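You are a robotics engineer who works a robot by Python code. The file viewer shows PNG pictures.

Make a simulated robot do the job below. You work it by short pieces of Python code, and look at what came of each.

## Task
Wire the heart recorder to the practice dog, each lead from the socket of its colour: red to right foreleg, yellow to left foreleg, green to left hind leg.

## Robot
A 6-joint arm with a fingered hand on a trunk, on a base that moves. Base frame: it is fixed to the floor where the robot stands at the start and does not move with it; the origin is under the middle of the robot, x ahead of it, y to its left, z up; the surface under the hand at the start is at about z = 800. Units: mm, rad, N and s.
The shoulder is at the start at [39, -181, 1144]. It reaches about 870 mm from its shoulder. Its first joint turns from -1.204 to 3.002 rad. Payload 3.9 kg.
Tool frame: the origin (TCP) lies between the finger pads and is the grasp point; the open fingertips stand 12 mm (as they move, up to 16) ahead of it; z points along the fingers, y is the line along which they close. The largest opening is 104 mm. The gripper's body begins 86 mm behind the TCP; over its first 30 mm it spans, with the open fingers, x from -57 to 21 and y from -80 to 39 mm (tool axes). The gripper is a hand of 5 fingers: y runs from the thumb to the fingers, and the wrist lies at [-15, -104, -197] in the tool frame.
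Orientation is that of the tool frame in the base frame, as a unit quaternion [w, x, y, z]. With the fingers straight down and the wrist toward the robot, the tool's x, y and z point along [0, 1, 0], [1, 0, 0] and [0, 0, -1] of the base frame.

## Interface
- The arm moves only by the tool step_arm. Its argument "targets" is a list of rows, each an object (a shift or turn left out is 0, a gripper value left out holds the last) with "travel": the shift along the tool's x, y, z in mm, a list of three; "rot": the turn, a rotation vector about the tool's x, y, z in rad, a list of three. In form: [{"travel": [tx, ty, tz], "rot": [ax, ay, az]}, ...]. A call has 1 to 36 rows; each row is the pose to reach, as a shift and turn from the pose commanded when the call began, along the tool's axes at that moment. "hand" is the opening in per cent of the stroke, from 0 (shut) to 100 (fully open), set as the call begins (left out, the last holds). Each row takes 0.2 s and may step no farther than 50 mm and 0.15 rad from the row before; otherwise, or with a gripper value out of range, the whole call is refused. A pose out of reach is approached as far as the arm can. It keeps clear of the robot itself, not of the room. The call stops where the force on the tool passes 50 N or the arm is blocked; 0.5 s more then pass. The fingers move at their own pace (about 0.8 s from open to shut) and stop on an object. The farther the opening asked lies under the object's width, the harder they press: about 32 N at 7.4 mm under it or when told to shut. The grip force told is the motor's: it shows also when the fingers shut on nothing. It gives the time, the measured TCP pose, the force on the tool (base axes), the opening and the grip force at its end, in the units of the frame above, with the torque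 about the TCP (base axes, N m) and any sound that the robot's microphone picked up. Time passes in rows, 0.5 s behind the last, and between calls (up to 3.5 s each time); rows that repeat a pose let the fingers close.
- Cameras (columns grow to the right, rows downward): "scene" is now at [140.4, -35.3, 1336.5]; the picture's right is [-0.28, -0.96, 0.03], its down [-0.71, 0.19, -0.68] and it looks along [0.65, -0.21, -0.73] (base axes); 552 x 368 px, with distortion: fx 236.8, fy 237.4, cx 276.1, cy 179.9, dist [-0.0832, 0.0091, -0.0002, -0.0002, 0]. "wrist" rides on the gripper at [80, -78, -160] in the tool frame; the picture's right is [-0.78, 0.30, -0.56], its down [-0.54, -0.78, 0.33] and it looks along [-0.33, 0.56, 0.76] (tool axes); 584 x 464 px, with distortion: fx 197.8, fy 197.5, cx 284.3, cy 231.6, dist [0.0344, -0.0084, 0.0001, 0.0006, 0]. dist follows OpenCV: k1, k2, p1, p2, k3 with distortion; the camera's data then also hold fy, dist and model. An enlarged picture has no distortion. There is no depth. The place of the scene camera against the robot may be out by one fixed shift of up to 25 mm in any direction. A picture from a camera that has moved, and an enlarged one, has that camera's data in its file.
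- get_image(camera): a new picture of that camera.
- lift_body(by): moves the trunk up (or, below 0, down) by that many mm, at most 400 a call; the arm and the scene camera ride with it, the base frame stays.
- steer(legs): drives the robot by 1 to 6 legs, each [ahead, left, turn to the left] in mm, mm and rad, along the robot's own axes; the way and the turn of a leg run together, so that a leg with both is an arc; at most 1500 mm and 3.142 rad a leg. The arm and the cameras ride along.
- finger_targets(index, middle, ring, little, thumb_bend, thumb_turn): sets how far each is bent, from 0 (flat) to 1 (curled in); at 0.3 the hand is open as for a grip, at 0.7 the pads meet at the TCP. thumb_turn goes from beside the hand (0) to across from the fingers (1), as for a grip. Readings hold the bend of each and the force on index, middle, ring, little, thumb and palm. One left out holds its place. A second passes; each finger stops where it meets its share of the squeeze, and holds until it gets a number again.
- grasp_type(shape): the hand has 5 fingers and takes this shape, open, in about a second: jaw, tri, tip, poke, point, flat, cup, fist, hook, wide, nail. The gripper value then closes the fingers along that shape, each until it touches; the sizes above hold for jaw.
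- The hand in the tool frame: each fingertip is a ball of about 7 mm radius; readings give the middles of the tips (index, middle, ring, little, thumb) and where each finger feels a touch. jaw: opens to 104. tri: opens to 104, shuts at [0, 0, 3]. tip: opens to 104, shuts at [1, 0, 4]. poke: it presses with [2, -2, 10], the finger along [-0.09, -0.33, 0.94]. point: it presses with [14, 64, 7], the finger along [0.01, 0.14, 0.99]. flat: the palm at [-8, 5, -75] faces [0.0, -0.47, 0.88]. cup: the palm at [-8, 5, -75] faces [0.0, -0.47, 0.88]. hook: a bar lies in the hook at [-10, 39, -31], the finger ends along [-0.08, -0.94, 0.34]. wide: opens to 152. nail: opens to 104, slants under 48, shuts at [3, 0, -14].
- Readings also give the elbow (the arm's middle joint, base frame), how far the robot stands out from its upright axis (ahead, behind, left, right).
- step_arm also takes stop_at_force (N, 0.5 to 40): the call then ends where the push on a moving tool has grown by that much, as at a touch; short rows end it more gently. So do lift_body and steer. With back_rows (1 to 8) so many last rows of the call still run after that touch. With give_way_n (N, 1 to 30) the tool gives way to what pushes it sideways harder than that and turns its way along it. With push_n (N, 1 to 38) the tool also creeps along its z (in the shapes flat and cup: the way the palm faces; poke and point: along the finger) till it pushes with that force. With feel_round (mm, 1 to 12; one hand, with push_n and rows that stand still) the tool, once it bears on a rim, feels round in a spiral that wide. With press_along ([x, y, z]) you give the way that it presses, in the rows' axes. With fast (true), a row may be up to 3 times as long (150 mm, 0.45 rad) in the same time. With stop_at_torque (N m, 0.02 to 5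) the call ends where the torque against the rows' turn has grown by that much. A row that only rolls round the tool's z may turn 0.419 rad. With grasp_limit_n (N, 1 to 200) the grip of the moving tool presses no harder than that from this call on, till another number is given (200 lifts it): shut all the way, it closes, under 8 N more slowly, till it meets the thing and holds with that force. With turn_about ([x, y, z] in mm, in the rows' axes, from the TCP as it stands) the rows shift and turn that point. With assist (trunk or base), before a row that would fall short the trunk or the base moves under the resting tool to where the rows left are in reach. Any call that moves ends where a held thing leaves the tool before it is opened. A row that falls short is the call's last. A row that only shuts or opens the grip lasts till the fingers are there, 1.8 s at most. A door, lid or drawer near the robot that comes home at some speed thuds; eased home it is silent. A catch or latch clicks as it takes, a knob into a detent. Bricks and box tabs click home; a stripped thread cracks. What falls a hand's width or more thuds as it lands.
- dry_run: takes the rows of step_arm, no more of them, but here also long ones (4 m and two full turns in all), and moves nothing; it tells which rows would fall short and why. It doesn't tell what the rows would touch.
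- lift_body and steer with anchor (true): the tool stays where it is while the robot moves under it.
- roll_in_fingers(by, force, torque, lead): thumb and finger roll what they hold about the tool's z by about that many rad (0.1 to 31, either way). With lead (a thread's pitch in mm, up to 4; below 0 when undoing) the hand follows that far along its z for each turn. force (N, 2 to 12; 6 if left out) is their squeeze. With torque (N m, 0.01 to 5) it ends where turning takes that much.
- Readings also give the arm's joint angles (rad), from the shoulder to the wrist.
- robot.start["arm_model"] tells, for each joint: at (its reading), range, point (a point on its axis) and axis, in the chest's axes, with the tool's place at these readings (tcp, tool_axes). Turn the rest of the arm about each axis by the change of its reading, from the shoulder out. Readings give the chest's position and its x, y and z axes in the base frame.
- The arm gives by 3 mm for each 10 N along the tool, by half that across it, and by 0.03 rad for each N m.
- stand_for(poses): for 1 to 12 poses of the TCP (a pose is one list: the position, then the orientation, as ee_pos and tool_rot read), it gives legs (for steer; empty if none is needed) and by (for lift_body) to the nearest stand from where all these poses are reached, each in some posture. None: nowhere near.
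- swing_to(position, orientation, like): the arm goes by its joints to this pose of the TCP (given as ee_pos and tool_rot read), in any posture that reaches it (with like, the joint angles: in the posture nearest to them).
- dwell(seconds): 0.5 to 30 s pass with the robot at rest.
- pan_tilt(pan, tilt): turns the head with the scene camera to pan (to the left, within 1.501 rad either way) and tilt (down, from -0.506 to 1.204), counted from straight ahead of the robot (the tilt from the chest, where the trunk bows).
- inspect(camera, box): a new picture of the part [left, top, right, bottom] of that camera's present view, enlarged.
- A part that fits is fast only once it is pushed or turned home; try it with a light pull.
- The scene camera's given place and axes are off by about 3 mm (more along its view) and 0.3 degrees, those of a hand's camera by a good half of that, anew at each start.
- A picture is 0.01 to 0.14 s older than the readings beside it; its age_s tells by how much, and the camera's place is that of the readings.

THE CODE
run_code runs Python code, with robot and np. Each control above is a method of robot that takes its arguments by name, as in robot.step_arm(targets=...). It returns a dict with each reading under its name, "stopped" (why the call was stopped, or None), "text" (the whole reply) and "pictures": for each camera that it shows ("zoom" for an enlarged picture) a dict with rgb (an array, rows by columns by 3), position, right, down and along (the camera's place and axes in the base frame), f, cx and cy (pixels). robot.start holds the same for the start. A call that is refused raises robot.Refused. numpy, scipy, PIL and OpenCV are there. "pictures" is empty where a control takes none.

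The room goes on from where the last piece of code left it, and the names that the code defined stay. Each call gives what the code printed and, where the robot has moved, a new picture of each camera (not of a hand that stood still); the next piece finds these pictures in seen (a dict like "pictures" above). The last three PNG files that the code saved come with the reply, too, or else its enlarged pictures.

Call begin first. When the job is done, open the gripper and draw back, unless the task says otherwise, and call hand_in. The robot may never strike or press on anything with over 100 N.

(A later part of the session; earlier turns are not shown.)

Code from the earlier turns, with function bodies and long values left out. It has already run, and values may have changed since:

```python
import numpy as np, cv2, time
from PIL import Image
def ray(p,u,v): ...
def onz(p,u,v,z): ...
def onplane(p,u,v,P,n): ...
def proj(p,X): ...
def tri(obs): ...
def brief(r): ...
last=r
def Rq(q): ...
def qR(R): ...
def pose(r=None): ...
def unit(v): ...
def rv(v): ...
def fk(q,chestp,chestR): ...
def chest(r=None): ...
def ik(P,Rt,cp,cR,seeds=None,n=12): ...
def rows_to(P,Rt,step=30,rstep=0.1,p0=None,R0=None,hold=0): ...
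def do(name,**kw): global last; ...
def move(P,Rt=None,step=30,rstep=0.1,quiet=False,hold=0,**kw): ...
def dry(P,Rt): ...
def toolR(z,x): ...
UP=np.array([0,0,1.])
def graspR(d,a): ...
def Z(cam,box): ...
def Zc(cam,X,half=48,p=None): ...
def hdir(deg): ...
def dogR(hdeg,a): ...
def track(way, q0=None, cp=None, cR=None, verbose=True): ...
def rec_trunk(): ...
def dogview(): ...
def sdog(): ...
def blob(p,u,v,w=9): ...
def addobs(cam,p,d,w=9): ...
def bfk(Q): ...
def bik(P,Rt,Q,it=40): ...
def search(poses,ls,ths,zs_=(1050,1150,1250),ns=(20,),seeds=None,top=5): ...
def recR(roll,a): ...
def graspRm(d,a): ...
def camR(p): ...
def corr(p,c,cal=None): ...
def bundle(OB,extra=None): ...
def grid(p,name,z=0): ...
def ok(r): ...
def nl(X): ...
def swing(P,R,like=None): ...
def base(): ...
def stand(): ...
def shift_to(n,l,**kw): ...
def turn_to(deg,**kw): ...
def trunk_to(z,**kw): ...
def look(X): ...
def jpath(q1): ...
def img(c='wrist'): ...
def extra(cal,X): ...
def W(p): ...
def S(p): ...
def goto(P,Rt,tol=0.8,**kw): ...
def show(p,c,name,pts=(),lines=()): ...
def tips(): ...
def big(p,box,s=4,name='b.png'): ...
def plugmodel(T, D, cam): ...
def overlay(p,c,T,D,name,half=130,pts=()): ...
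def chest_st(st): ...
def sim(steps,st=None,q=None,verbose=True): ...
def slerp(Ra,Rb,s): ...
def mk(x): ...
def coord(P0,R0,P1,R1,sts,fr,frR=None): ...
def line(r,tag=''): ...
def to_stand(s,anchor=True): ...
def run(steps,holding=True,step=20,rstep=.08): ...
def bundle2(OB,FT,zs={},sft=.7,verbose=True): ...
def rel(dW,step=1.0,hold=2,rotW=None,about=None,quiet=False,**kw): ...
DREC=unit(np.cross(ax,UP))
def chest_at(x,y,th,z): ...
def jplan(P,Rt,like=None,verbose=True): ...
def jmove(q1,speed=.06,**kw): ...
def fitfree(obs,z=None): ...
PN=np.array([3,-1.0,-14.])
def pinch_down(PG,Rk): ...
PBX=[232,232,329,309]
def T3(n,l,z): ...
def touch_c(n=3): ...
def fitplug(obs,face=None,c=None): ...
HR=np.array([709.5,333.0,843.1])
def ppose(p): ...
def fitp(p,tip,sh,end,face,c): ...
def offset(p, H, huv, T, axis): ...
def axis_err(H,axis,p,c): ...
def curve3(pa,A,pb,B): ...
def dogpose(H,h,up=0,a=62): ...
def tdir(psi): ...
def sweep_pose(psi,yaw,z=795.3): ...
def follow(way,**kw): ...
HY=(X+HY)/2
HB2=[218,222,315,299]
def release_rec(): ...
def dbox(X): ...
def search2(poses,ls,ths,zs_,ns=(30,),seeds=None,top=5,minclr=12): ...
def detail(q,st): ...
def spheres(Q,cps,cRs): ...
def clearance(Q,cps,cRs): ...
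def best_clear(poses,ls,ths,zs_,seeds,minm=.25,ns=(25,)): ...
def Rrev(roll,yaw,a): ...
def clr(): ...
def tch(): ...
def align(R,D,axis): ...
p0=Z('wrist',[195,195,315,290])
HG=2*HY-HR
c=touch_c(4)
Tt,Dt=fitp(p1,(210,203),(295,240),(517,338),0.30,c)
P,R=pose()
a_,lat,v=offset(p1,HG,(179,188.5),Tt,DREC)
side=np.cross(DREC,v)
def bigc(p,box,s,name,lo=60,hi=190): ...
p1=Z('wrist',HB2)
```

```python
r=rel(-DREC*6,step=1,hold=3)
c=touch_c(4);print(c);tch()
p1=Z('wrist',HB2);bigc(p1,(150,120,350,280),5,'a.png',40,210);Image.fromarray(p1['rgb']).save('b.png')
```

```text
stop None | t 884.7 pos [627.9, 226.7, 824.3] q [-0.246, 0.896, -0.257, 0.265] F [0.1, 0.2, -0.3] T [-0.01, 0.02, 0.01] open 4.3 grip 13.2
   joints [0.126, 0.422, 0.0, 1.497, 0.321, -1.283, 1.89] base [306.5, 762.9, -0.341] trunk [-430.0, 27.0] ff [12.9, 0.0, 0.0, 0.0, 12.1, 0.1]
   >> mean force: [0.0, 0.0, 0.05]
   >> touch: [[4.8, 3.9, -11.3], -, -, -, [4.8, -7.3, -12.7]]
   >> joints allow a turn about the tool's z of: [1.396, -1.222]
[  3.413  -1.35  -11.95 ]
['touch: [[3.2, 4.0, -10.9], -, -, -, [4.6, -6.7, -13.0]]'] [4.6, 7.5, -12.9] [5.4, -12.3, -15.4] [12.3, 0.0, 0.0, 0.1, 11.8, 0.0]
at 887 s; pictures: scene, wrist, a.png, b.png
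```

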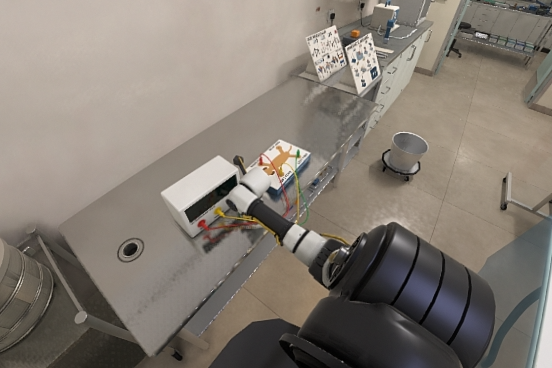

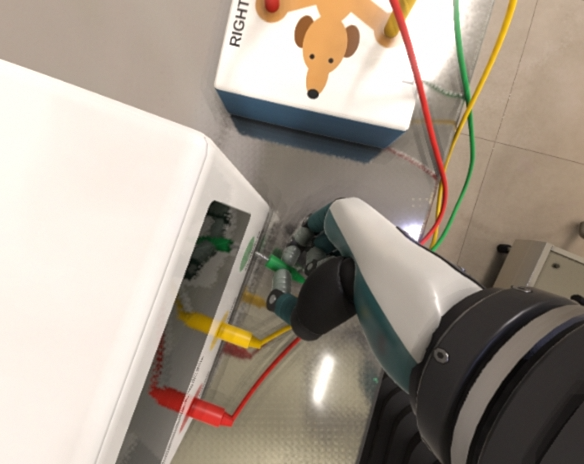

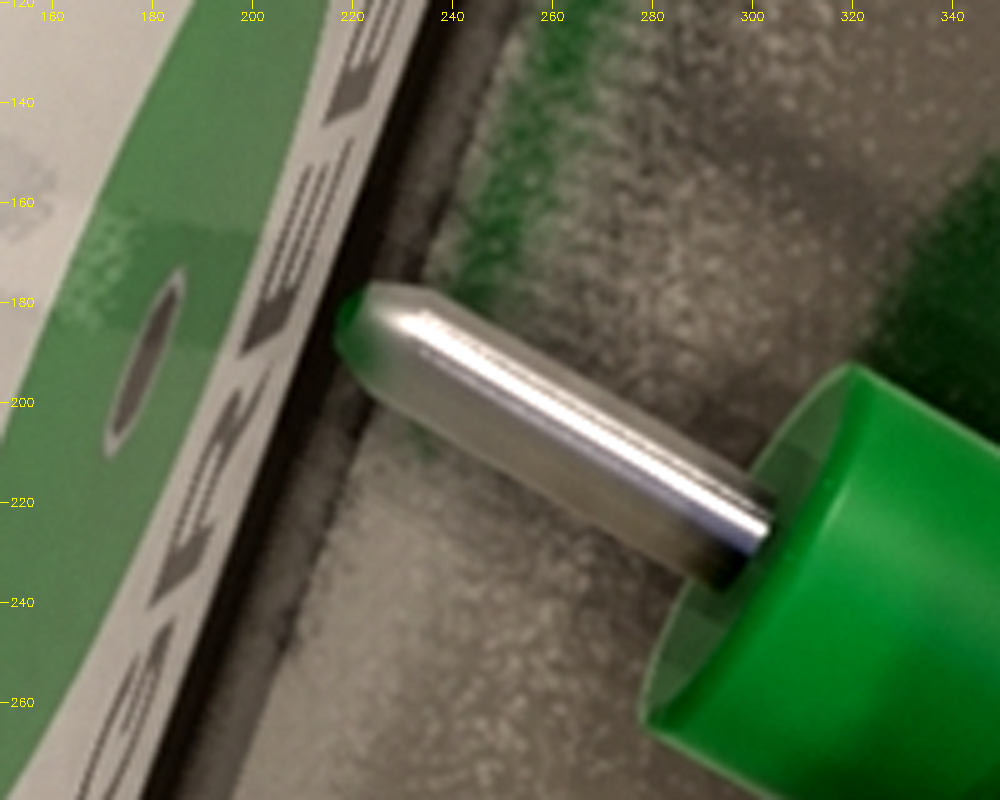

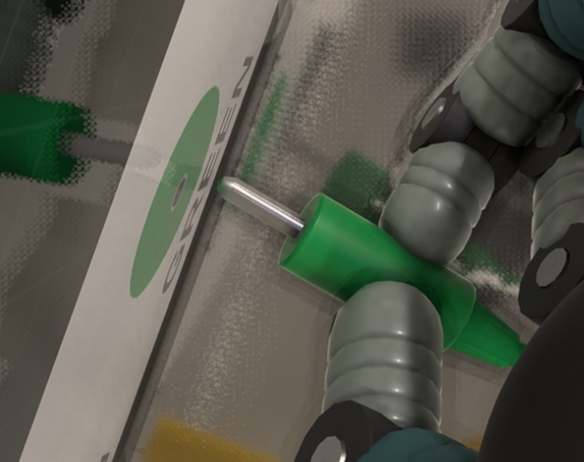

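```python
Tt,Dt=fitp(p1,(218,184),(299.5,228),(514,355),0.17,c)
P,R=pose();print('pin world dir',R@Dt,np.degrees(np.arccos((R@Dt)@DREC)))
a_,lat,v=offset(p1,HG,(178.5,192),Tt,DREC)
look(HG)
sa=Zc('scene',HG-DREC*10,half=16);show(sa,'s','a.png',pts=[HG,P+R@Tt])
ims=[Z('wrist',HB2) for i in range(4)];pm=dict(ims[0]);pm['rgb']=np.mean([cv2.GaussianBlur(i['rgb'],(0,0),1.2) for i in ims],0).astype(np.uint8)
bigc(pm,(210,50,400,230),5,'b.png',60,150)
mir=lambda X:np.array([X[0],X[1],1600-X[2]])
Pp,Rp_=ppose(pm)
print('mirror hole',proj(W(pm),mir(HG)),'tip',proj(W(pm),mir(Pp+Rp_@Tt)),'shoulder',proj(W(pm),mir(Pp+Rp_@(Tt-14*Dt))),'tip +2v',proj(W(pm),mir(Pp+Rp_@Tt+2*ray(W(pm),218,184)[1])))
```

```text
tip [33.908 -0.129 -6.075] dir [0.982 0.059 0.182] a 79.5 side 3.4 pinch s 31.1 face 0.16 res [-0.  -0.5  0.3  1.  -0.2 -1.   0.   0.9 -0.3 -0.4]
pin world dir [ 0.804 -0.569  0.174] 15.200353217772868
along 4.6  away from camera -1.8  sideways 3.1   (hole vs model [ 1.2 -1.4  0.1])
mirror hole [268.832 147.718] tip [286.196 137.761] shoulder [339.952 172.44 ] tip +2v [283.451 139.599]
at 888 s; pictures: scene, wrist, a.png, b.png
```

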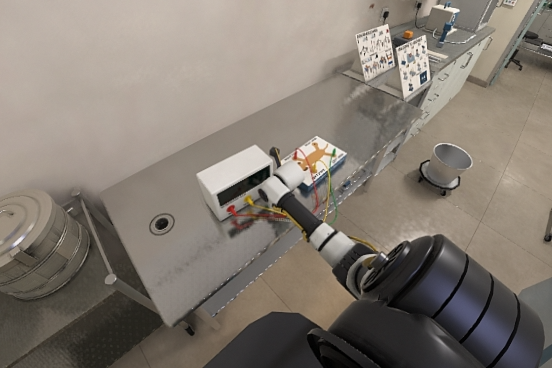

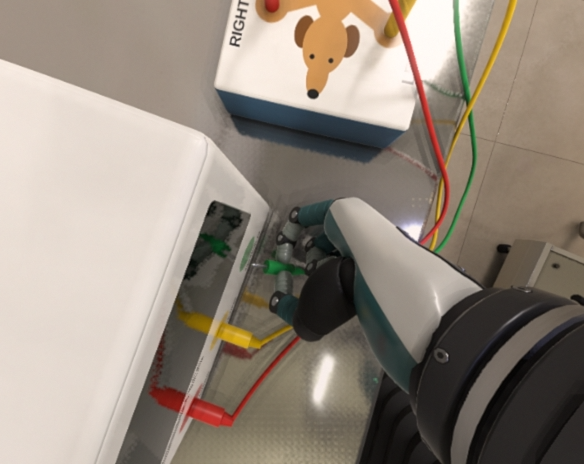

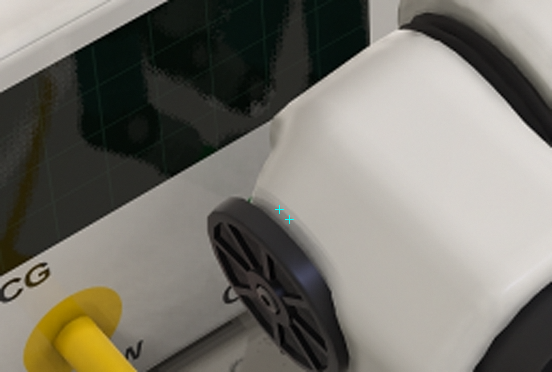

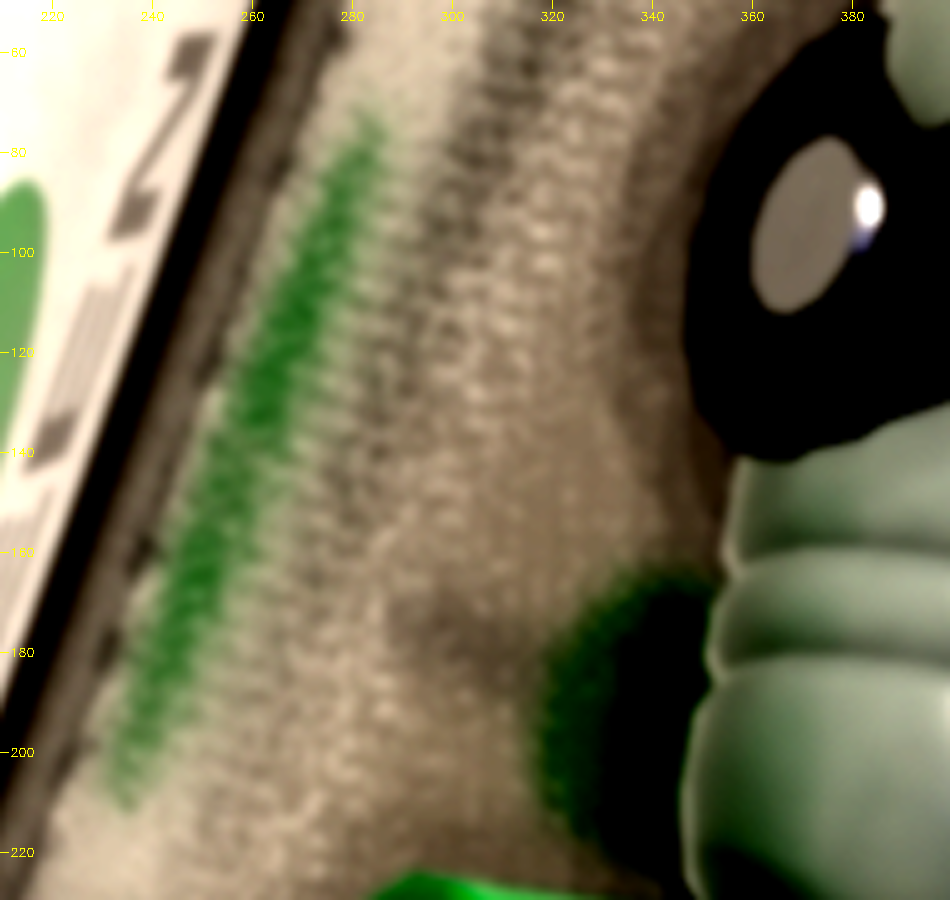

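```python
out=[]
for i in range(4):
    r=do('dwell',seconds=1.);tch();print('   grip',r['grasp_force'],r['opening'],r['bend'])
    out.append(Z('wrist',HB2)['rgb'])
Image.fromarray(np.vstack([np.hstack(out[:2]),np.hstack(out[2:])])).save('a.png')
```

```text
['touch: [[9.7, 3.0, -9.1], -, -, -, [8.2, -8.0, -9.0]]'] [9.5, 7.8, -13.6] [4.0, -10.9, -13.8] [12.4, 0.0, 0.0, 0.0, 12.1, 0.0]
   grip 13.6 3.0 [0.75, 1.0, 1.0, 1.0, 0.5, 1.0]
['touch: [[10.0, 3.1, -7.6], -, -, -, [8.0, -8.4, -9.3]]'] [9.5, 7.8, -13.6] [4.4, -12.8, -14.0] [13.3, 0.1, 0.0, 0.0, 13.0, 0.0]
   grip 13.5 3.1 [0.75, 1.0, 1.0, 1.0, 0.5, 1.0]
['touch: [[10.8, 2.9, -8.6], -, -, -, [8.3, -8.1, -9.3]]'] [9.5, 7.8, -13.6] [4.4, -12.8, -14.0] [13.5, 0.0, 0.0, 0.1, 13.4, 0.0]
   grip 13.6 3.4 [0.75, 1.0, 1.0, 1.0, 0.5, 1.0]
['touch: [[11.4, 2.8, -8.1], -, -, -, [8.3, -8.0, -8.8]]'] [9.5, 7.8, -13.6] [4.4, -12.8, -14.0] [13.4, 0.0, 0.0, 0.1, 13.4, 0.1]
   grip 13.4 3.4 [0.75, 1.0, 1.0, 1.0, 0.5, 1.0]
at 892 s; pictures: scene, wrist, a.png
```

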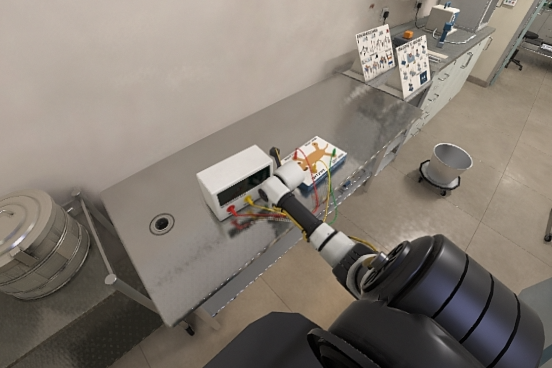

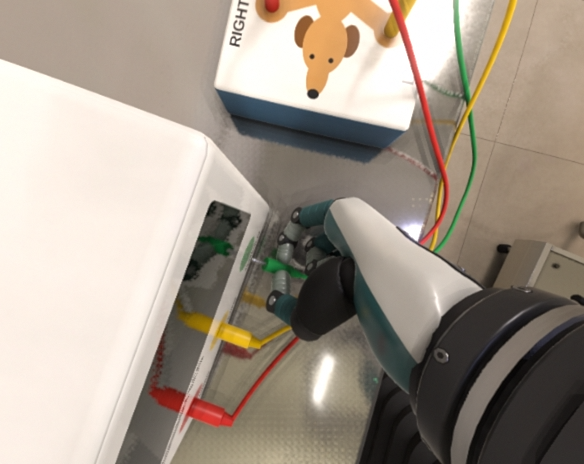

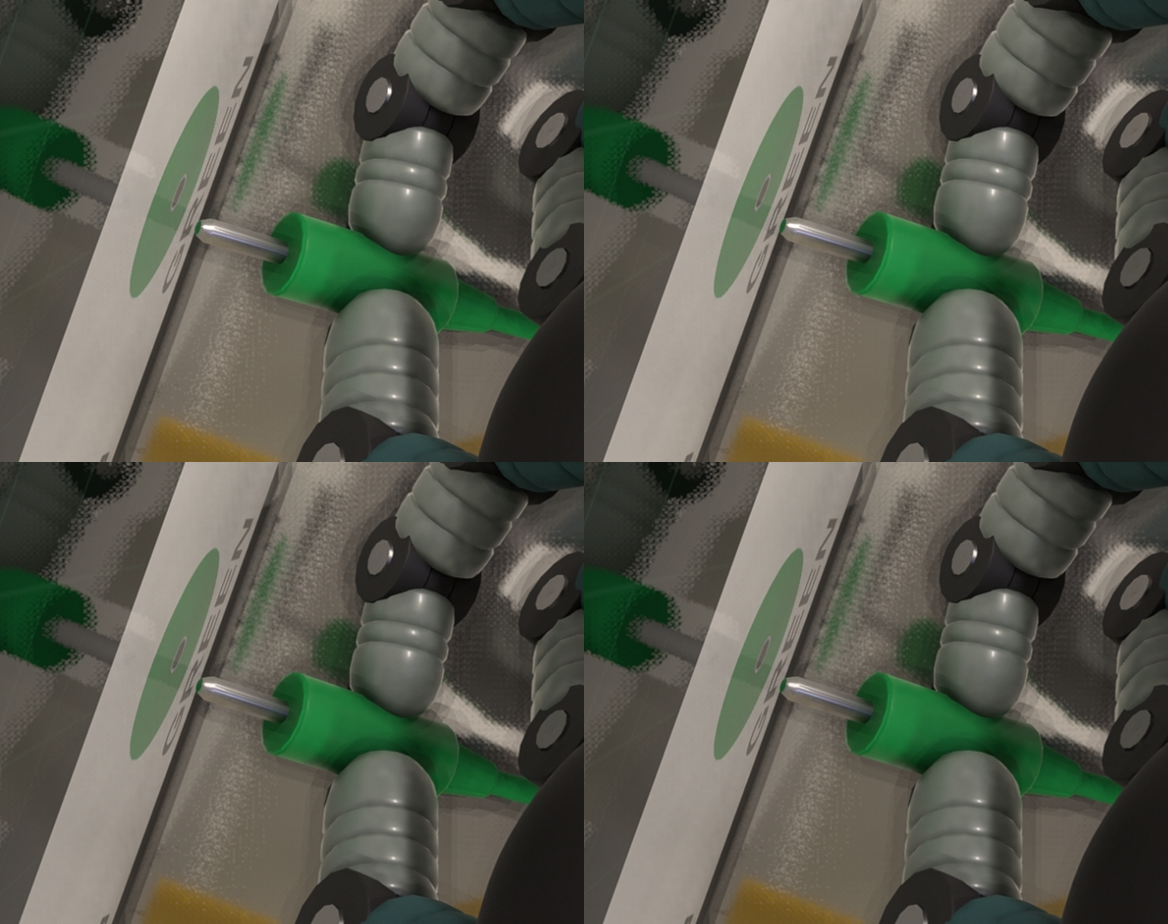

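```python
r=rel(-DREC*15,step=2,grasp_limit_n=14,hand=0);tch()
Rk=recR(0,65)
G=T3(500,392,806.5);PG=G-Rk@PN
print(sim([('arm',PG+UP*35,Rk),('arm',PG,Rk)]))
cp,cR=chest();Q,e,sv,ps_=bik((cR.T@(PG-cp))[None],(cR.T@Rk)[None],np.array([last['joint angles']]),it=40);print(clearance(Q,cp[None],cR[None]))
pw=robot.get_image(camera='wrist')['pictures']['wrist']
show(pw,'w','a.png',pts=[G,G+DREC*31,G-DREC*21])
Image.fromarray(cv2.resize(np.array(Image.open('a.png'))[140:460,150:550],None,fx=2.5,fy=2.5,interpolation=cv2.INTER_CUBIC)).save('a.png')
```

```text
stop None | t 894.2 pos [613.6, 232.0, 824.4] q [-0.246, 0.896, -0.257, 0.265] F [-0.1, -0.6, -0.6] T [-0.01, 0.0, 0.01] open 4.9 grip 6.6
   joints [0.07, 0.442, 0.0, 1.559, 0.333, -1.285, 1.916] base [306.5, 762.9, -0.341] trunk [-430.0, 27.0] ff [5.4, 0.0, 0.0, 0.0, 5.2, 0.1]
   >> mean force: [0.06, -0.01, -0.08]
   >> touch: [[3.3, 3.3, -10.2], -, -, -, [3.6, -7.3, -10.5]]
   >> joints allow a turn about the tool's z of: [1.571, -1.222]
['touch: [[3.3, 3.3, -10.2], -, -, -, [3.6, -7.3, -10.5]]'] [4.0, 9.3, -13.8] [4.2, -12.2, -15.1] [5.4, 0.0, 0.0, 0.0, 5.2, 0.1]
arm [  35.   821.5   -0.1 1328. ] tcp [503. 391. 828.] q [ 0.13  0.21  0.    1.36 -0.51 -1.19  1.92] margin 0.36 sv 0.41 jump 0.12 elbow [ 114.  569. 1012.] lowest over table 9999
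arm [  35.   821.5   -0.1 1328. ] tcp [503. 391. 793.] q [ 0.14  0.19  0.    1.23 -0.55 -1.08  1.99] margin 0.34 sv 0.37 jump 0.07 elbow [ 119.  574. 1012.] lowest over table 9999
0.3430092518862832
(array([10.948]), array([473.063]), array([875.238]))
at 894 s; pictures: scene, wrist, a.png
```

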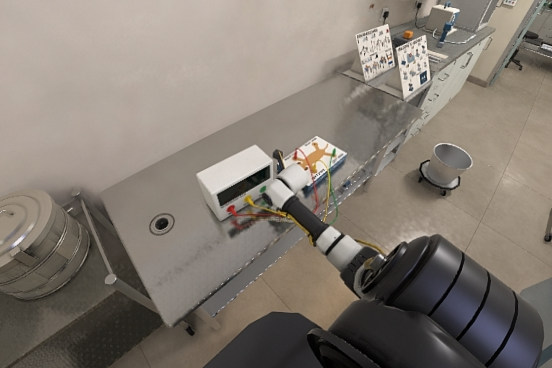

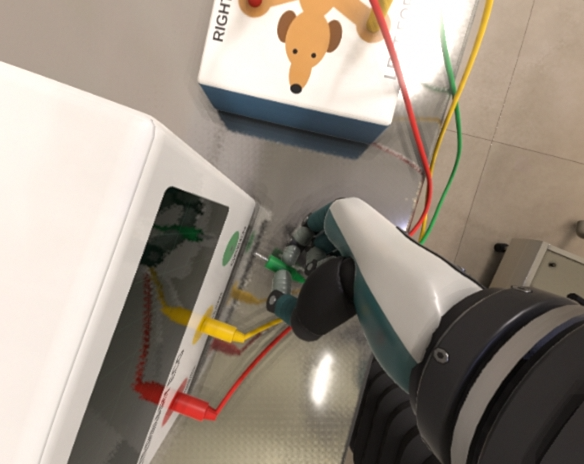

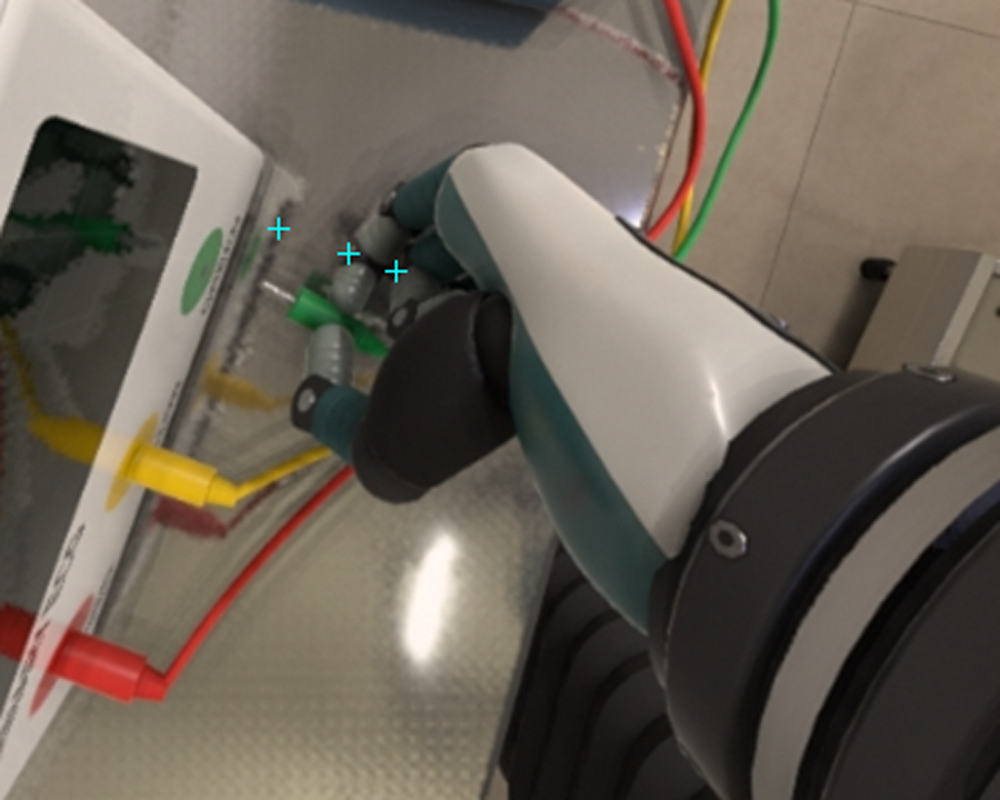

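```python
Rk=recR(0,63)
G=T3(497,390,806.5);PG=G-Rk@PN
r=move(PG+UP*35,Rk,step=5,rstep=.05,stop_at_force=3);tch()
z1=Z('wrist',PBX);Image.fromarray(z1['rgb']).save('a.png')
if ok(r):
    r=move(PG+UP*8,Rk,step=2,stop_at_force=2.5);tch();print(tips())
    z2=Z('wrist',PBX);Image.fromarray(z2['rgb']).save('b.png')
```

```text
stop None | t 897.3 pos [599.7, 200.2, 828.2] q [0.052, 0.953, -0.196, 0.227] F [0.5, 0.4, -0.9] T [0.03, 0.01, 0.02] open 5.2 grip 6.2
   joints [0.077, 0.216, 0.0, 1.422, -0.525, -1.173, 1.948] base [306.5, 762.9, -0.341] trunk [-430.0, 27.0] ff [4.8, 0.0, 0.0, 0.1, 4.4, 0.0]
   >> touch: [[3.0, 3.7, -10.7], -, -, -, [1.5, -7.1, -11.2]]
   >> joints allow a turn about the tool's z of: [1.396, -1.222]
['touch: [[3.0, 3.7, -10.7], -, -, -, [1.5, -7.1, -11.2]]'] [3.6, 8.0, -12.5] [2.9, -11.9, -14.8] [4.8, 0.0, 0.0, 0.1, 4.4, 0.0]
stop None | t 900.4 pos [601.6, 200.8, 801.4] q [0.044, 0.952, -0.201, 0.228] F [-0.1, 0.1, 0.1] T [-0.01, -0.01, 0.02] open 5.2 grip 5.7
   joints [0.094, 0.204, 0.0, 1.314, -0.545, -1.1, 2.002] base [306.5, 762.9, -0.341] trunk [-430.0, 27.0] ff [4.7, 0.0, 0.1, 0.1, 4.4, 0.1]
   >> touch: [[1.6, 4.3, -11.3], -, -, -, [2.1, -7.1, -11.1]]
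   >> joints allow a turn about the tool's z of: [1.396, -4.887]
['touch: [[1.6, 4.3, -11.3], -, -, -, [2.1, -7.1, -11.1]]'] [3.6, 8.0, -12.5] [2.9, -11.9, -14.8] [4.7, 0.0, 0.1, 0.1, 4.4, 0.1]
[array([596.113, 194.364, 814.115]), array([602.595, 213.237, 816.008])]
at 900 s; pictures: scene, wrist, a.png, b.png
```

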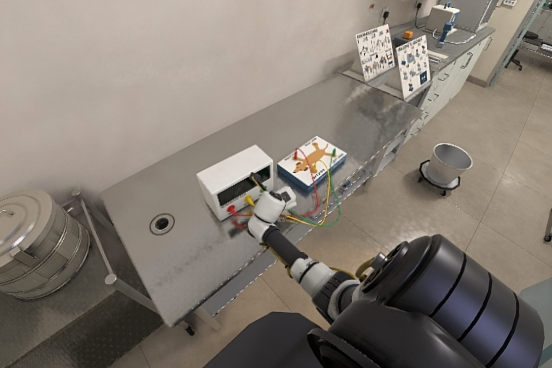

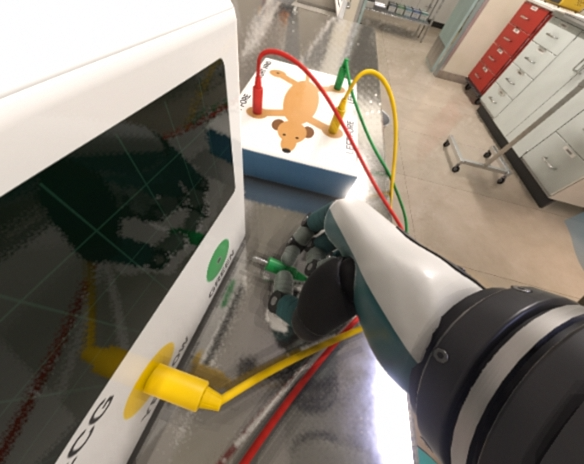

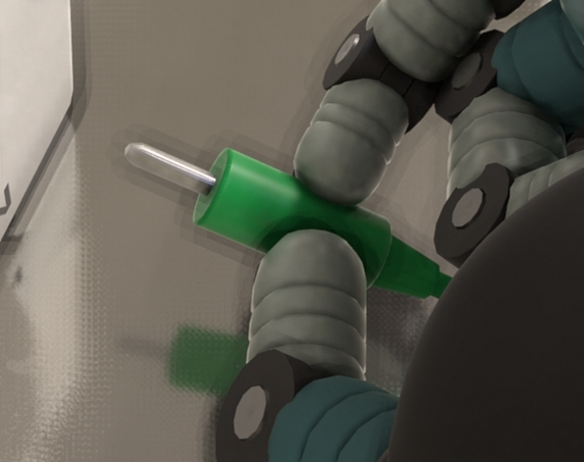

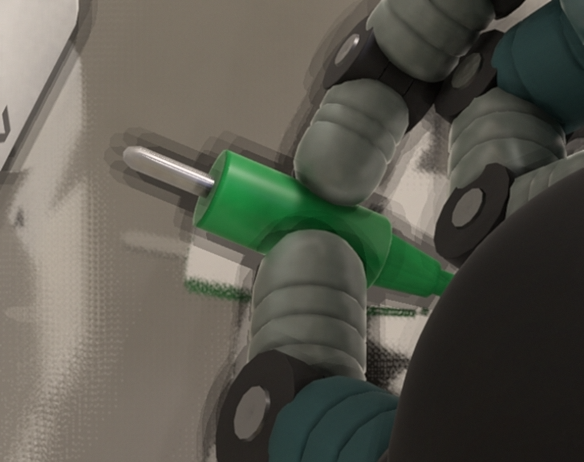

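```python
r=move(PG+[0,0,-3],Rk,step=1.,stop_at_force=2.5);tch()
dn=(Rk.T@-UP).tolist()
r=do('step_arm',targets=[{}]*7,push_n=2,press_along=dn);brief(r);print(tips())
z1=Z('wrist',PBX);Image.fromarray(z1['rgb']).save('a.png')
r=do('step_arm',targets=[{}]*7,hand=0,grasp_limit_n=2);brief(r)
r=do('step_arm',targets=[{}]*7,push_n=2.5,press_along=dn);brief(r);print(tips());tch()
z2=Z('wrist',PBX);Image.fromarray(z2['rgb']).save('b.png')
```

```text
stop stopped in row 6: the force on the tool changed by as much as was asked; the commanded pose now lies on the row's line, as far along as the tool got | t 902.0 pos [602.6, 199.4, 798.2] q [0.044, 0.952, -0.201, 0.227] F [0.2, 0.9, 0.4] T [0.0, -0.01, -0.02] open 5.2 grip 9.6
   joints [0.098, 0.204, 0.0, 1.302, -0.546, -1.091, 2.007] base [306.5, 762.9, -0.341] trunk [-430.0, 27.0] ff [8.2, 0.0, 0.0, 0.0, 8.2, 0.0]
   >> touch: [[2.6, 4.4, -10.7], -, -, -, [1.4, -7.0, -11.4]]
   >> joints allow a turn about the tool's z of: [1.396, -4.887]
   >> stopped in row 6: the force on the tool changed by as much as was asked; the commanded pose now lies on the row's line, as far along as the tool got
['touch: [[2.6, 4.4, -10.7], -, -, -, [1.4, -7.0, -11.4]]'] [4.5, 7.5, -14.4] [2.9, -11.9, -14.8] [8.2, 0.0, 0.0, 0.0, 8.2, 0.0]
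stop None | t 903.8 pos [601.0, 200.5, 798.6] q [0.049, 0.951, -0.202, 0.23] F [-0.4, -0.6, 0.4] T [0.0, 0.01, -0.02] open 5.0 grip 5.8
   joints [0.094, 0.202, 0.0, 1.299, -0.557, -1.082, 2.016] base [306.5, 762.9, -0.341] trunk [-430.0, 27.0] ff [6.6, 0.1, 0.0, 0.0, 6.4, 0.0]
   >> mean force: [0.5, -0.11, 1.6]
   >> touch: [[2.1, 3.6, -10.5], -, -, -, [1.7, -7.2, -10.8]]
   >> joints allow a turn about the tool's z of: [1.396, -4.887]
[array([595.597, 194.7  , 813.467]), array([602.016, 213.077, 813.086])]
stop None | t 905.8 pos [601.1, 200.4, 798.5] q [0.049, 0.951, -0.202, 0.23] F [0.7, 0.0, 1.6] T [0.02, 0.03, -0.05] open 5.3 grip 2.0
   joints [0.094, 0.202, 0.0, 1.297, -0.557, -1.082, 2.018] base [306.5, 762.9, -0.341] trunk [-430.0, 27.0] ff [2.0, 0.0, 0.1, 0.1, 1.6, 0.0]
   >> mean force: [0.36, -0.26, 1.08]
   >> touch: [[2.8, 4.0, -11.8], -, -, -, [0.8, -7.2, -11.8]]
   >> joints allow a turn about the tool's z of: [1.396, -4.887]
stop None | t 907.4 pos [601.4, 200.4, 798.2] q [0.048, 0.951, -0.201, 0.23] F [-0.3, 0.5, 1.8] T [-0.02, 0.04, 0.0] open 5.9 grip 2.3
   joints [0.096, 0.202, 0.0, 1.293, -0.559, -1.08, 2.018] base [306.5, 762.9, -0.341] trunk [-430.0, 27.0] ff [2.4, 0.1, 0.0, 0.0, 2.9, 0.1]
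   >> mean force: [0.11, -0.2, 2.03]
   >> touch: [[1.8, 3.8, -10.9], -, -, -, [0.6, -7.4, -11.3]]
   >> joints allow a turn about the tool's z of: [1.396, -4.887]
[array([595.739, 192.826, 811.942]), array([602.409, 214.476, 813.415])]
['touch: [[1.8, 3.8, -10.9], -, -, -, [0.6, -7.4, -11.3]]'] [4.4, 9.2, -13.2] [2.7, -13.3, -15.7] [2.4, 0.1, 0.0, 0.0, 2.9, 0.1]
at 907 s; pictures: scene, wrist, a.png, b.png
```

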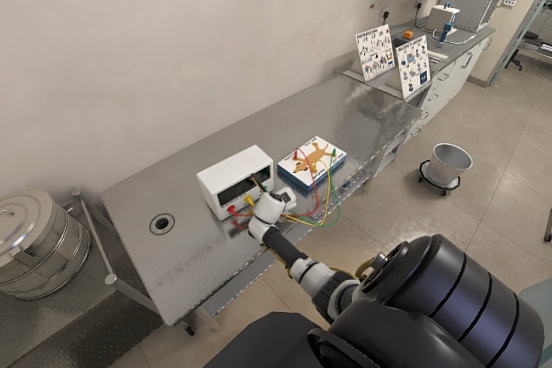

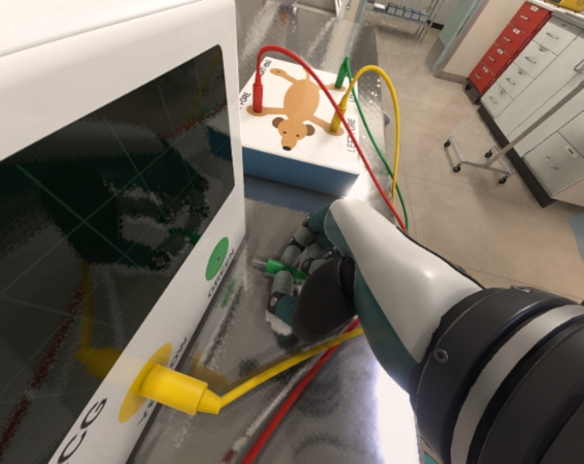

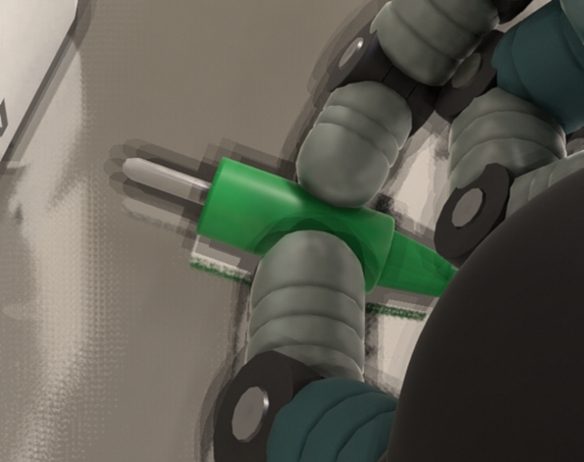

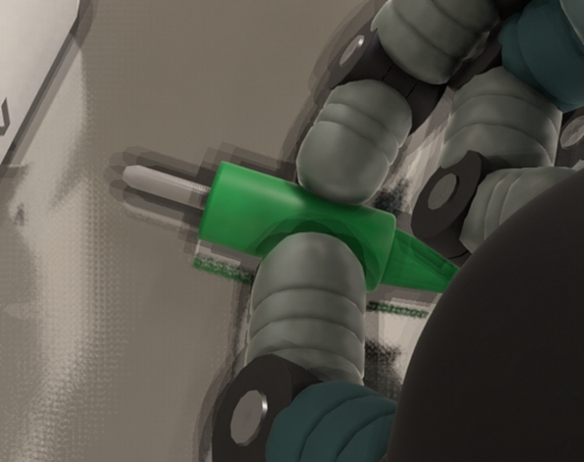

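```python
r=do('step_arm',targets=[{}]*5,hand=17);brief(r)
z2=Z('wrist',PBX);print(tips())
```

```text
stop None | t 909.2 pos [602.3, 199.6, 795.2] q [0.048, 0.951, -0.201, 0.23] F [0.4, -0.4, 0.4] T [0.02, 0.04, 0.0] open 17.6 grip 0.0
   joints [0.098, 0.201, 0.0, 1.29, -0.562, -1.077, 2.021] base [306.5, 762.9, -0.341] trunk [-430.0, 27.0] ff [0.0, 0.0, 0.1, 0.0, 0.1, 0.1]
   >> mean force: [-0.04, 0.36, 0.73]
   >> joints allow a turn about the tool's z of: [1.396, -4.887]
[array([593.238, 185.986, 808.703]), array([604.437, 217.114, 810.46 ])]
at 909 s; pictures: scene, wrist, 928_zoom.png
```

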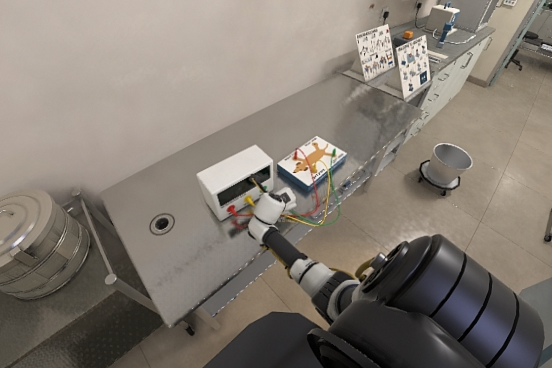

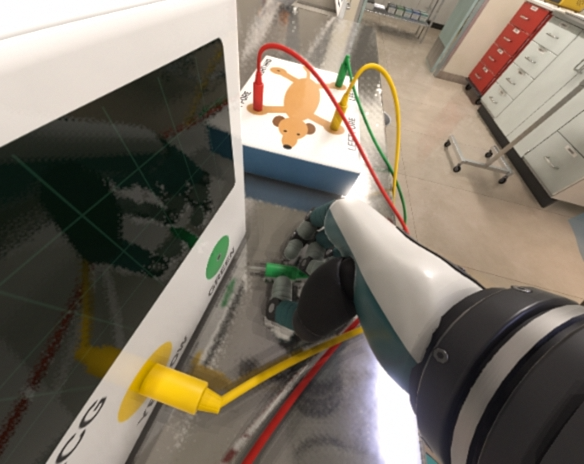

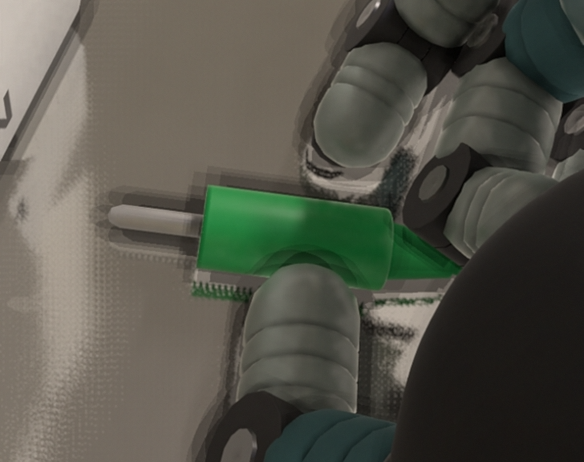

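```python
q2=W(z2)
T4,D4=fitfree([(q2,0,109,216,.4),(q2,14,202,228,.4),(q2,42,385,249,.6)],806.5);print(nl(T4))
Rk=graspR(np.r_[D4[:2],0],64);G=T4-30*D4;G[2]=806.5;PG=G-Rk@PN
print(sim([('arm',PG+UP*8,Rk),('arm',PG,Rk)]))
r=rel(UP*5,step=1.5,hold=0,quiet=True,hand=20)
r=move(PG+UP*8,Rk,step=1.5,rstep=.03,stop_at_force=2.5);print(tips())
z2=Z('wrist',PBX);show(z2,'w','b.png',pts=[G,T4,T4-14*D4,T4-52*D4]+[np.r_[t[:2],807] for t in tips()])
```

```text
tip [630.405 199.578 806.415] dir [ 0.983 -0.181  0.001] psi 9.0 res [-0.4  0.1  0.1 -0.2  0.5  0.1 -0.1 -0.1]
[528. 398. 806.]
arm [  35.   821.5   -0.1 1327.8] tcp [502. 393. 801.] q [ 0.05  0.25  0.    1.35 -0.42 -0.95  1.79] margin 0.38 sv 0.37 jump 0.12 elbow [  90.  554. 1012.] lowest over table 9999
arm [  35.   821.5   -0.1 1327.8] tcp [502. 393. 793.] q [ 0.06  0.25  0.    1.31 -0.43 -0.92  1.8 ] margin 0.40 sv 0.36 jump 0.02 elbow [  92.  556. 1011.] lowest over table 9999
0.37677829243619376
stop None | t 912.5 pos [604.4, 204.1, 799.2] q [0.019, 0.97, -0.09, 0.225] F [-0.5, 1.3, -0.1] T [-0.01, 0.02, 0.02] open 19.0 grip 0.0
   joints [0.035, 0.257, 0.0, 1.381, -0.424, -0.967, 1.789] base [306.5, 762.9, -0.341] trunk [-430.0, 27.0] ff [0.1, 0.0, 0.0, 0.1, 0.1, 0.0]
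   >> joints allow a turn about the tool's z of: [1.745, -1.047]
[array([597.873, 188.282, 811.78 ]), array([602.974, 222.418, 813.749])]
at 913 s; pictures: scene, wrist, b.png
```

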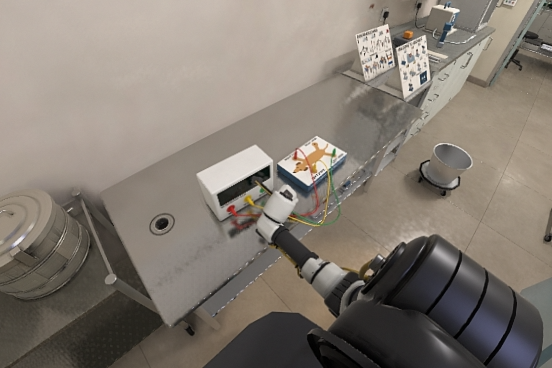

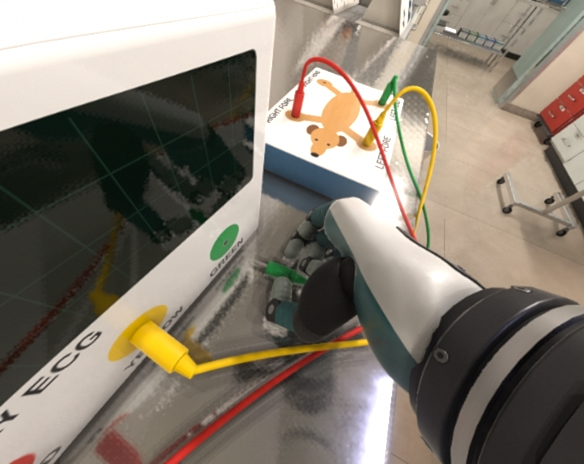

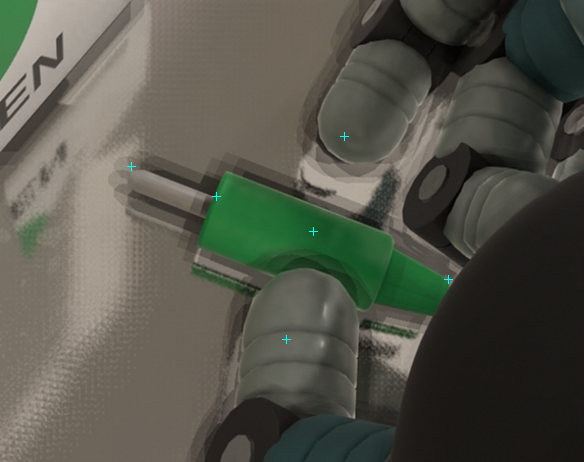

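```python
hg1=Z('wrist',[177,204,274,281]);show(hg1,'w','a.png',pts=[HG])
PG=PG-unit(np.r_[Rk[:2,1],0])*1.2
print(pinch_down(PG,Rk))
z2=Z('wrist',PBX);Image.fromarray(z2['rgb']).save('b.png')
```

```text
stop stopped in row 7: the force on the tool changed by as much as was asked; the commanded pose now lies on the row's line, as far along as the tool got | t 914.6 pos [605.2, 203.3, 793.7] q [0.019, 0.97, -0.09, 0.225] F [0.1, 0.3, 1.7] T [0.01, 0.0, 0.01] open 20.9 grip 0.2
   joints [0.04, 0.251, 0.0, 1.353, -0.436, -0.948, 1.801] base [306.5, 762.9, -0.341] trunk [-430.0, 27.0] ff [0.6, 0.0, 0.1, 0.0, 0.9, 0.0]
   >> touch: [[-3.5, 21.3, -8.7], -, -, -, [-0.7, -21.5, -7.0]]
   >> joints allow a turn about the tool's z of: [1.745, -0.873]
   >> stopped in row 7: the force on the tool changed by as much as was asked; the commanded pose now lies on the row's line, as far along as the tool got
stop None | t 916.1 pos [605.4, 203.4, 793.6] q [0.019, 0.97, -0.09, 0.225] F [0.5, -0.6, 1.7] T [0.02, 0.02, 0.01] open 20.9 grip 0.2
   joints [0.04, 0.251, 0.0, 1.353, -0.435, -0.948, 1.801] base [306.5, 762.9, -0.341] trunk [-430.0, 27.0] ff [0.4, 0.0, 0.0, 0.0, 1.4, 0.0]
   >> mean force: [0.22, -0.11, 1.7]
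   >> touch: [[-3.4, 20.0, -8.2], -, -, -, [-2.0, -20.7, -7.9]]
   >> joints allow a turn about the tool's z of: [1.745, -0.873]
[array([599.835, 188.315, 807.026]), array([604.387, 222.454, 808.507])]
stop None | t 918.7 pos [605.0, 203.5, 794.1] q [0.019, 0.97, -0.09, 0.225] F [0.6, 1.3, 2.3] T [-0.03, 0.04, 0.02] open 7.1 grip 5.2
   joints [0.04, 0.253, 0.0, 1.349, -0.435, -0.944, 1.801] base [306.5, 762.9, -0.341] trunk [-430.0, 27.0] ff [4.5, 0.1, 0.0, 0.0, 5.8, 0.0]
   >> mean force: [0.15, 0.42, 1.77]
   >> touch: [[2.6, 5.5, -12.6], -, -, -, [2.4, -8.4, -14.3]]
   >> joints allow a turn about the tool's z of: [1.745, -0.873]
[array([601.142, 194.604, 808.484]), array([603.624, 216.724, 808.444])] [[4.4, 9.4, -13.9], [-7.5, -1.7, -58.1], [-25.1, -4.4, -64.0], [-36.4, -6.2, -69.8], [2.9, -12.8, -14.5]]
stop None | t 920.2 pos [605.0, 203.9, 793.8] q [0.019, 0.97, -0.09, 0.225] F [0.1, -0.6, 1.7] T [0.01, -0.01, 0.01] open 7.3 grip 6.6
   joints [0.04, 0.251, 0.0, 1.351, -0.436, -0.944, 1.801] base [306.5, 762.9, -0.341] trunk [-430.0, 27.0] ff [6.5, 0.0, 0.1, 0.0, 5.9, 0.0]
   >> mean force: [0.07, -0.09, 1.74]
   >> touch: [[3.3, 5.6, -12.8], -, -, -, [3.2, -6.6, -14.8]]
   >> joints allow a turn about the tool's z of: [1.745, -0.873]
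stop None | t 923.1 pos [605.5, 202.5, 798.6] q [0.019, 0.97, -0.09, 0.225] F [0.4, -0.8, -0.2] T [0.0, 0.0, 0.0] open 6.5 grip 13.0
   joints [0.037, 0.255, 0.0, 1.374, -0.428, -0.962, 1.792] base [306.5, 762.9, -0.341] trunk [-430.0, 27.0] ff [11.4, 0.0, 0.1, 0.0, 11.4, 0.0]
   >> mean force: [-0.05, -0.04, -0.1]
   >> touch: [[4.0, 4.4, -13.4], -, -, -, [4.2, -7.0, -12.8]]
   >> joints allow a turn about the tool's z of: [1.745, -1.047]
[[4.4, 9.4, -13.9], [-7.9, -2.9, -58.6], [-24.4, -3.9, -64.6], [-36.4, -6.2, -69.8], [2.8, -14.0, -16.4]]
True
at 923 s; pictures: scene, wrist, a.png, b.png
```

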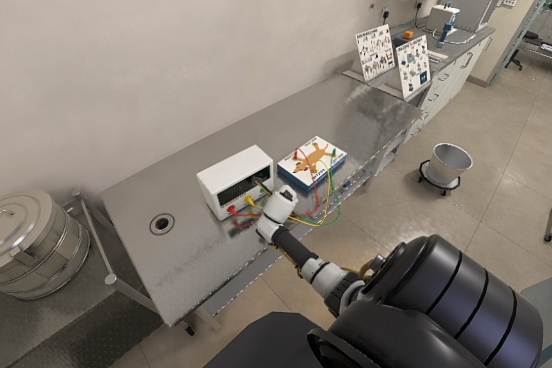

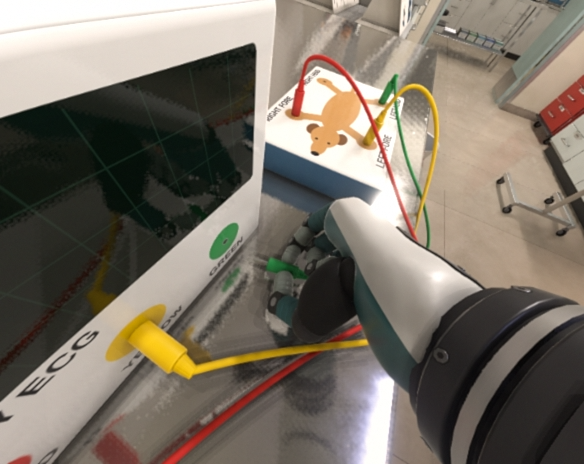

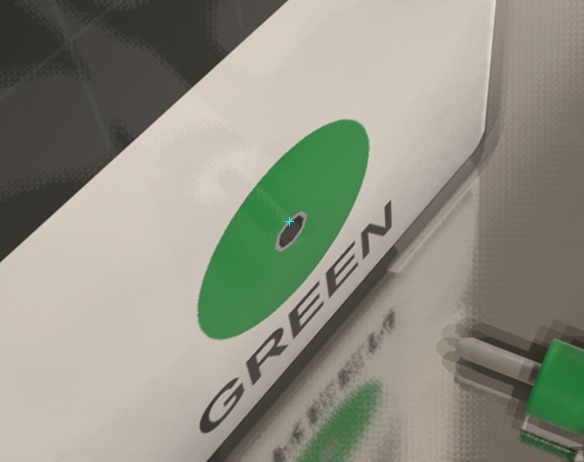

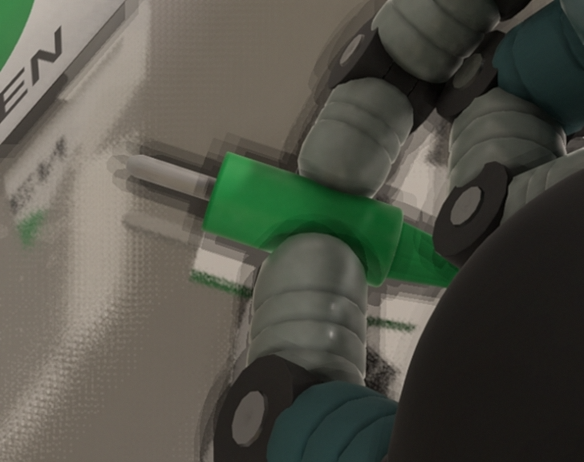

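```python
c=touch_c(3);print(c)
Tt,Dt=fitp(z2,(117,162),(215,192),None,0.0,c)
Rr=recR(35,57)
Pd=HG-DREC*16-Rr@Tt
P0,R0=pose()
print(sim([('arm',P0+UP*15,R0),('arm',Pd,Rr),('arm',Pd+DREC*32,Rr)]))
def holepic():
    p=robot.get_image(camera='wrist')['pictures']['wrist'];u,v_=proj(W(p),HG)
    z=Z('wrist',[round(u-48),round(v_-38),round(u+49),round(v_+39)]);return z
HV=[hg1]
r=move(P0+UP*15,R0,step=3,stop_at_force=3,quiet=True);HV.append(holepic())
P1=P0+UP*15
for f_ in (.25,.5,.75,1.):
    if not ok(r): break
    r=move(P1+(Pd-P1)*f_,slerp(R0,Rr,f_),step=3,rstep=.04,stop_at_force=3,quiet=True,hold=2);HV.append(holepic())
brief(r);tch()
HO=[]
for z in HV:
    g=z['rgb'].astype(float);u,v_=proj(W(z),HG);HO.append((u,v_))
tiles=[]
for z,(u,v_) in zip(HV,HO):
    u0,v0=int(u)-40,int(v_)-40;tiles.append(cv2.resize(z['rgb'][v0:v0+80,u0:u0+80],None,fx=4,fy=4,interpolation=cv2.INTER_CUBIC));print(u0,v0)
Image.fromarray(np.vstack([np.hstack(tiles[:3]),np.hstack(tiles[3:6])])).save('a.png')
p1=Z('wrist',[205,215,302,292]);show(p1,'w','b.png',pts=[HG])
```

```text
[  3.767  -1.417 -12.967]
tip [31.924 -4.437 -1.139] dir [ 0.916 -0.086  0.393] a 66.8 side -4.9 pinch s 30.7 face 0.02 res [ 1.6  0.7 -2.5 -1.1 -0.1  0.6  0.3  0.6]
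arm [  35.   821.5   -0.1 1327.8] tcp [504. 393. 814.] q [ 0.05  0.26  0.    1.39 -0.39 -0.99  1.77] margin 0.41 sv 0.38 jump 0.02 elbow [  90.  551. 1012.] lowest over table 9999
arm [  35.   821.5   -0.1 1327.8] tcp [505. 421. 826.] q [ 0.03  0.42  0.    1.55  0.28 -1.14  2.01] margin 0.43 sv 0.40 jump 0.09 elbow [  83.  501. 1029.] lowest over table 9999
arm [  35.   821.5   -0.1 1327.8] tcp [537. 418. 826.] q [ 0.15  0.39  0.    1.42  0.26 -1.13  1.96] margin 0.54 sv 0.44 jump 0.07 elbow [ 118.  512. 1031.] lowest over table 9999
0.4095575841847827
stop None | t 932.4 pos [615.8, 227.9, 824.9] q [-0.225, 0.879, -0.267, 0.324] F [0.0, 1.1, -0.7] T [0.0, 0.03, 0.02] open 6.0 grip 13.5
   joints [0.007, 0.428, 0.0, 1.587, 0.262, -1.15, 2.023] base [306.5, 762.9, -0.341] trunk [-430.0, 27.0] ff [11.5, 0.1, 0.0, 0.0, 11.2, 0.0]
   >> mean force: [0.16, 0.54, -0.26]
   >> touch: [[4.2, 4.0, -13.5], -, -, -, [5.0, -7.0, -12.6]]
   >> joints allow a turn about the tool's z of: [1.92, -1.047]
['touch: [[4.2, 4.0, -13.5], -, -, -, [5.0, -7.0, -12.6]]'] [4.4, 9.4, -13.9] [2.8, -14.0, -16.4] [11.5, 0.1, 0.0, 0.0, 11.2, 0.0]
249 180
249 188
247 186
247 189
248 186
247 187
at 932 s; pictures: scene, wrist, a.png, b.png
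```

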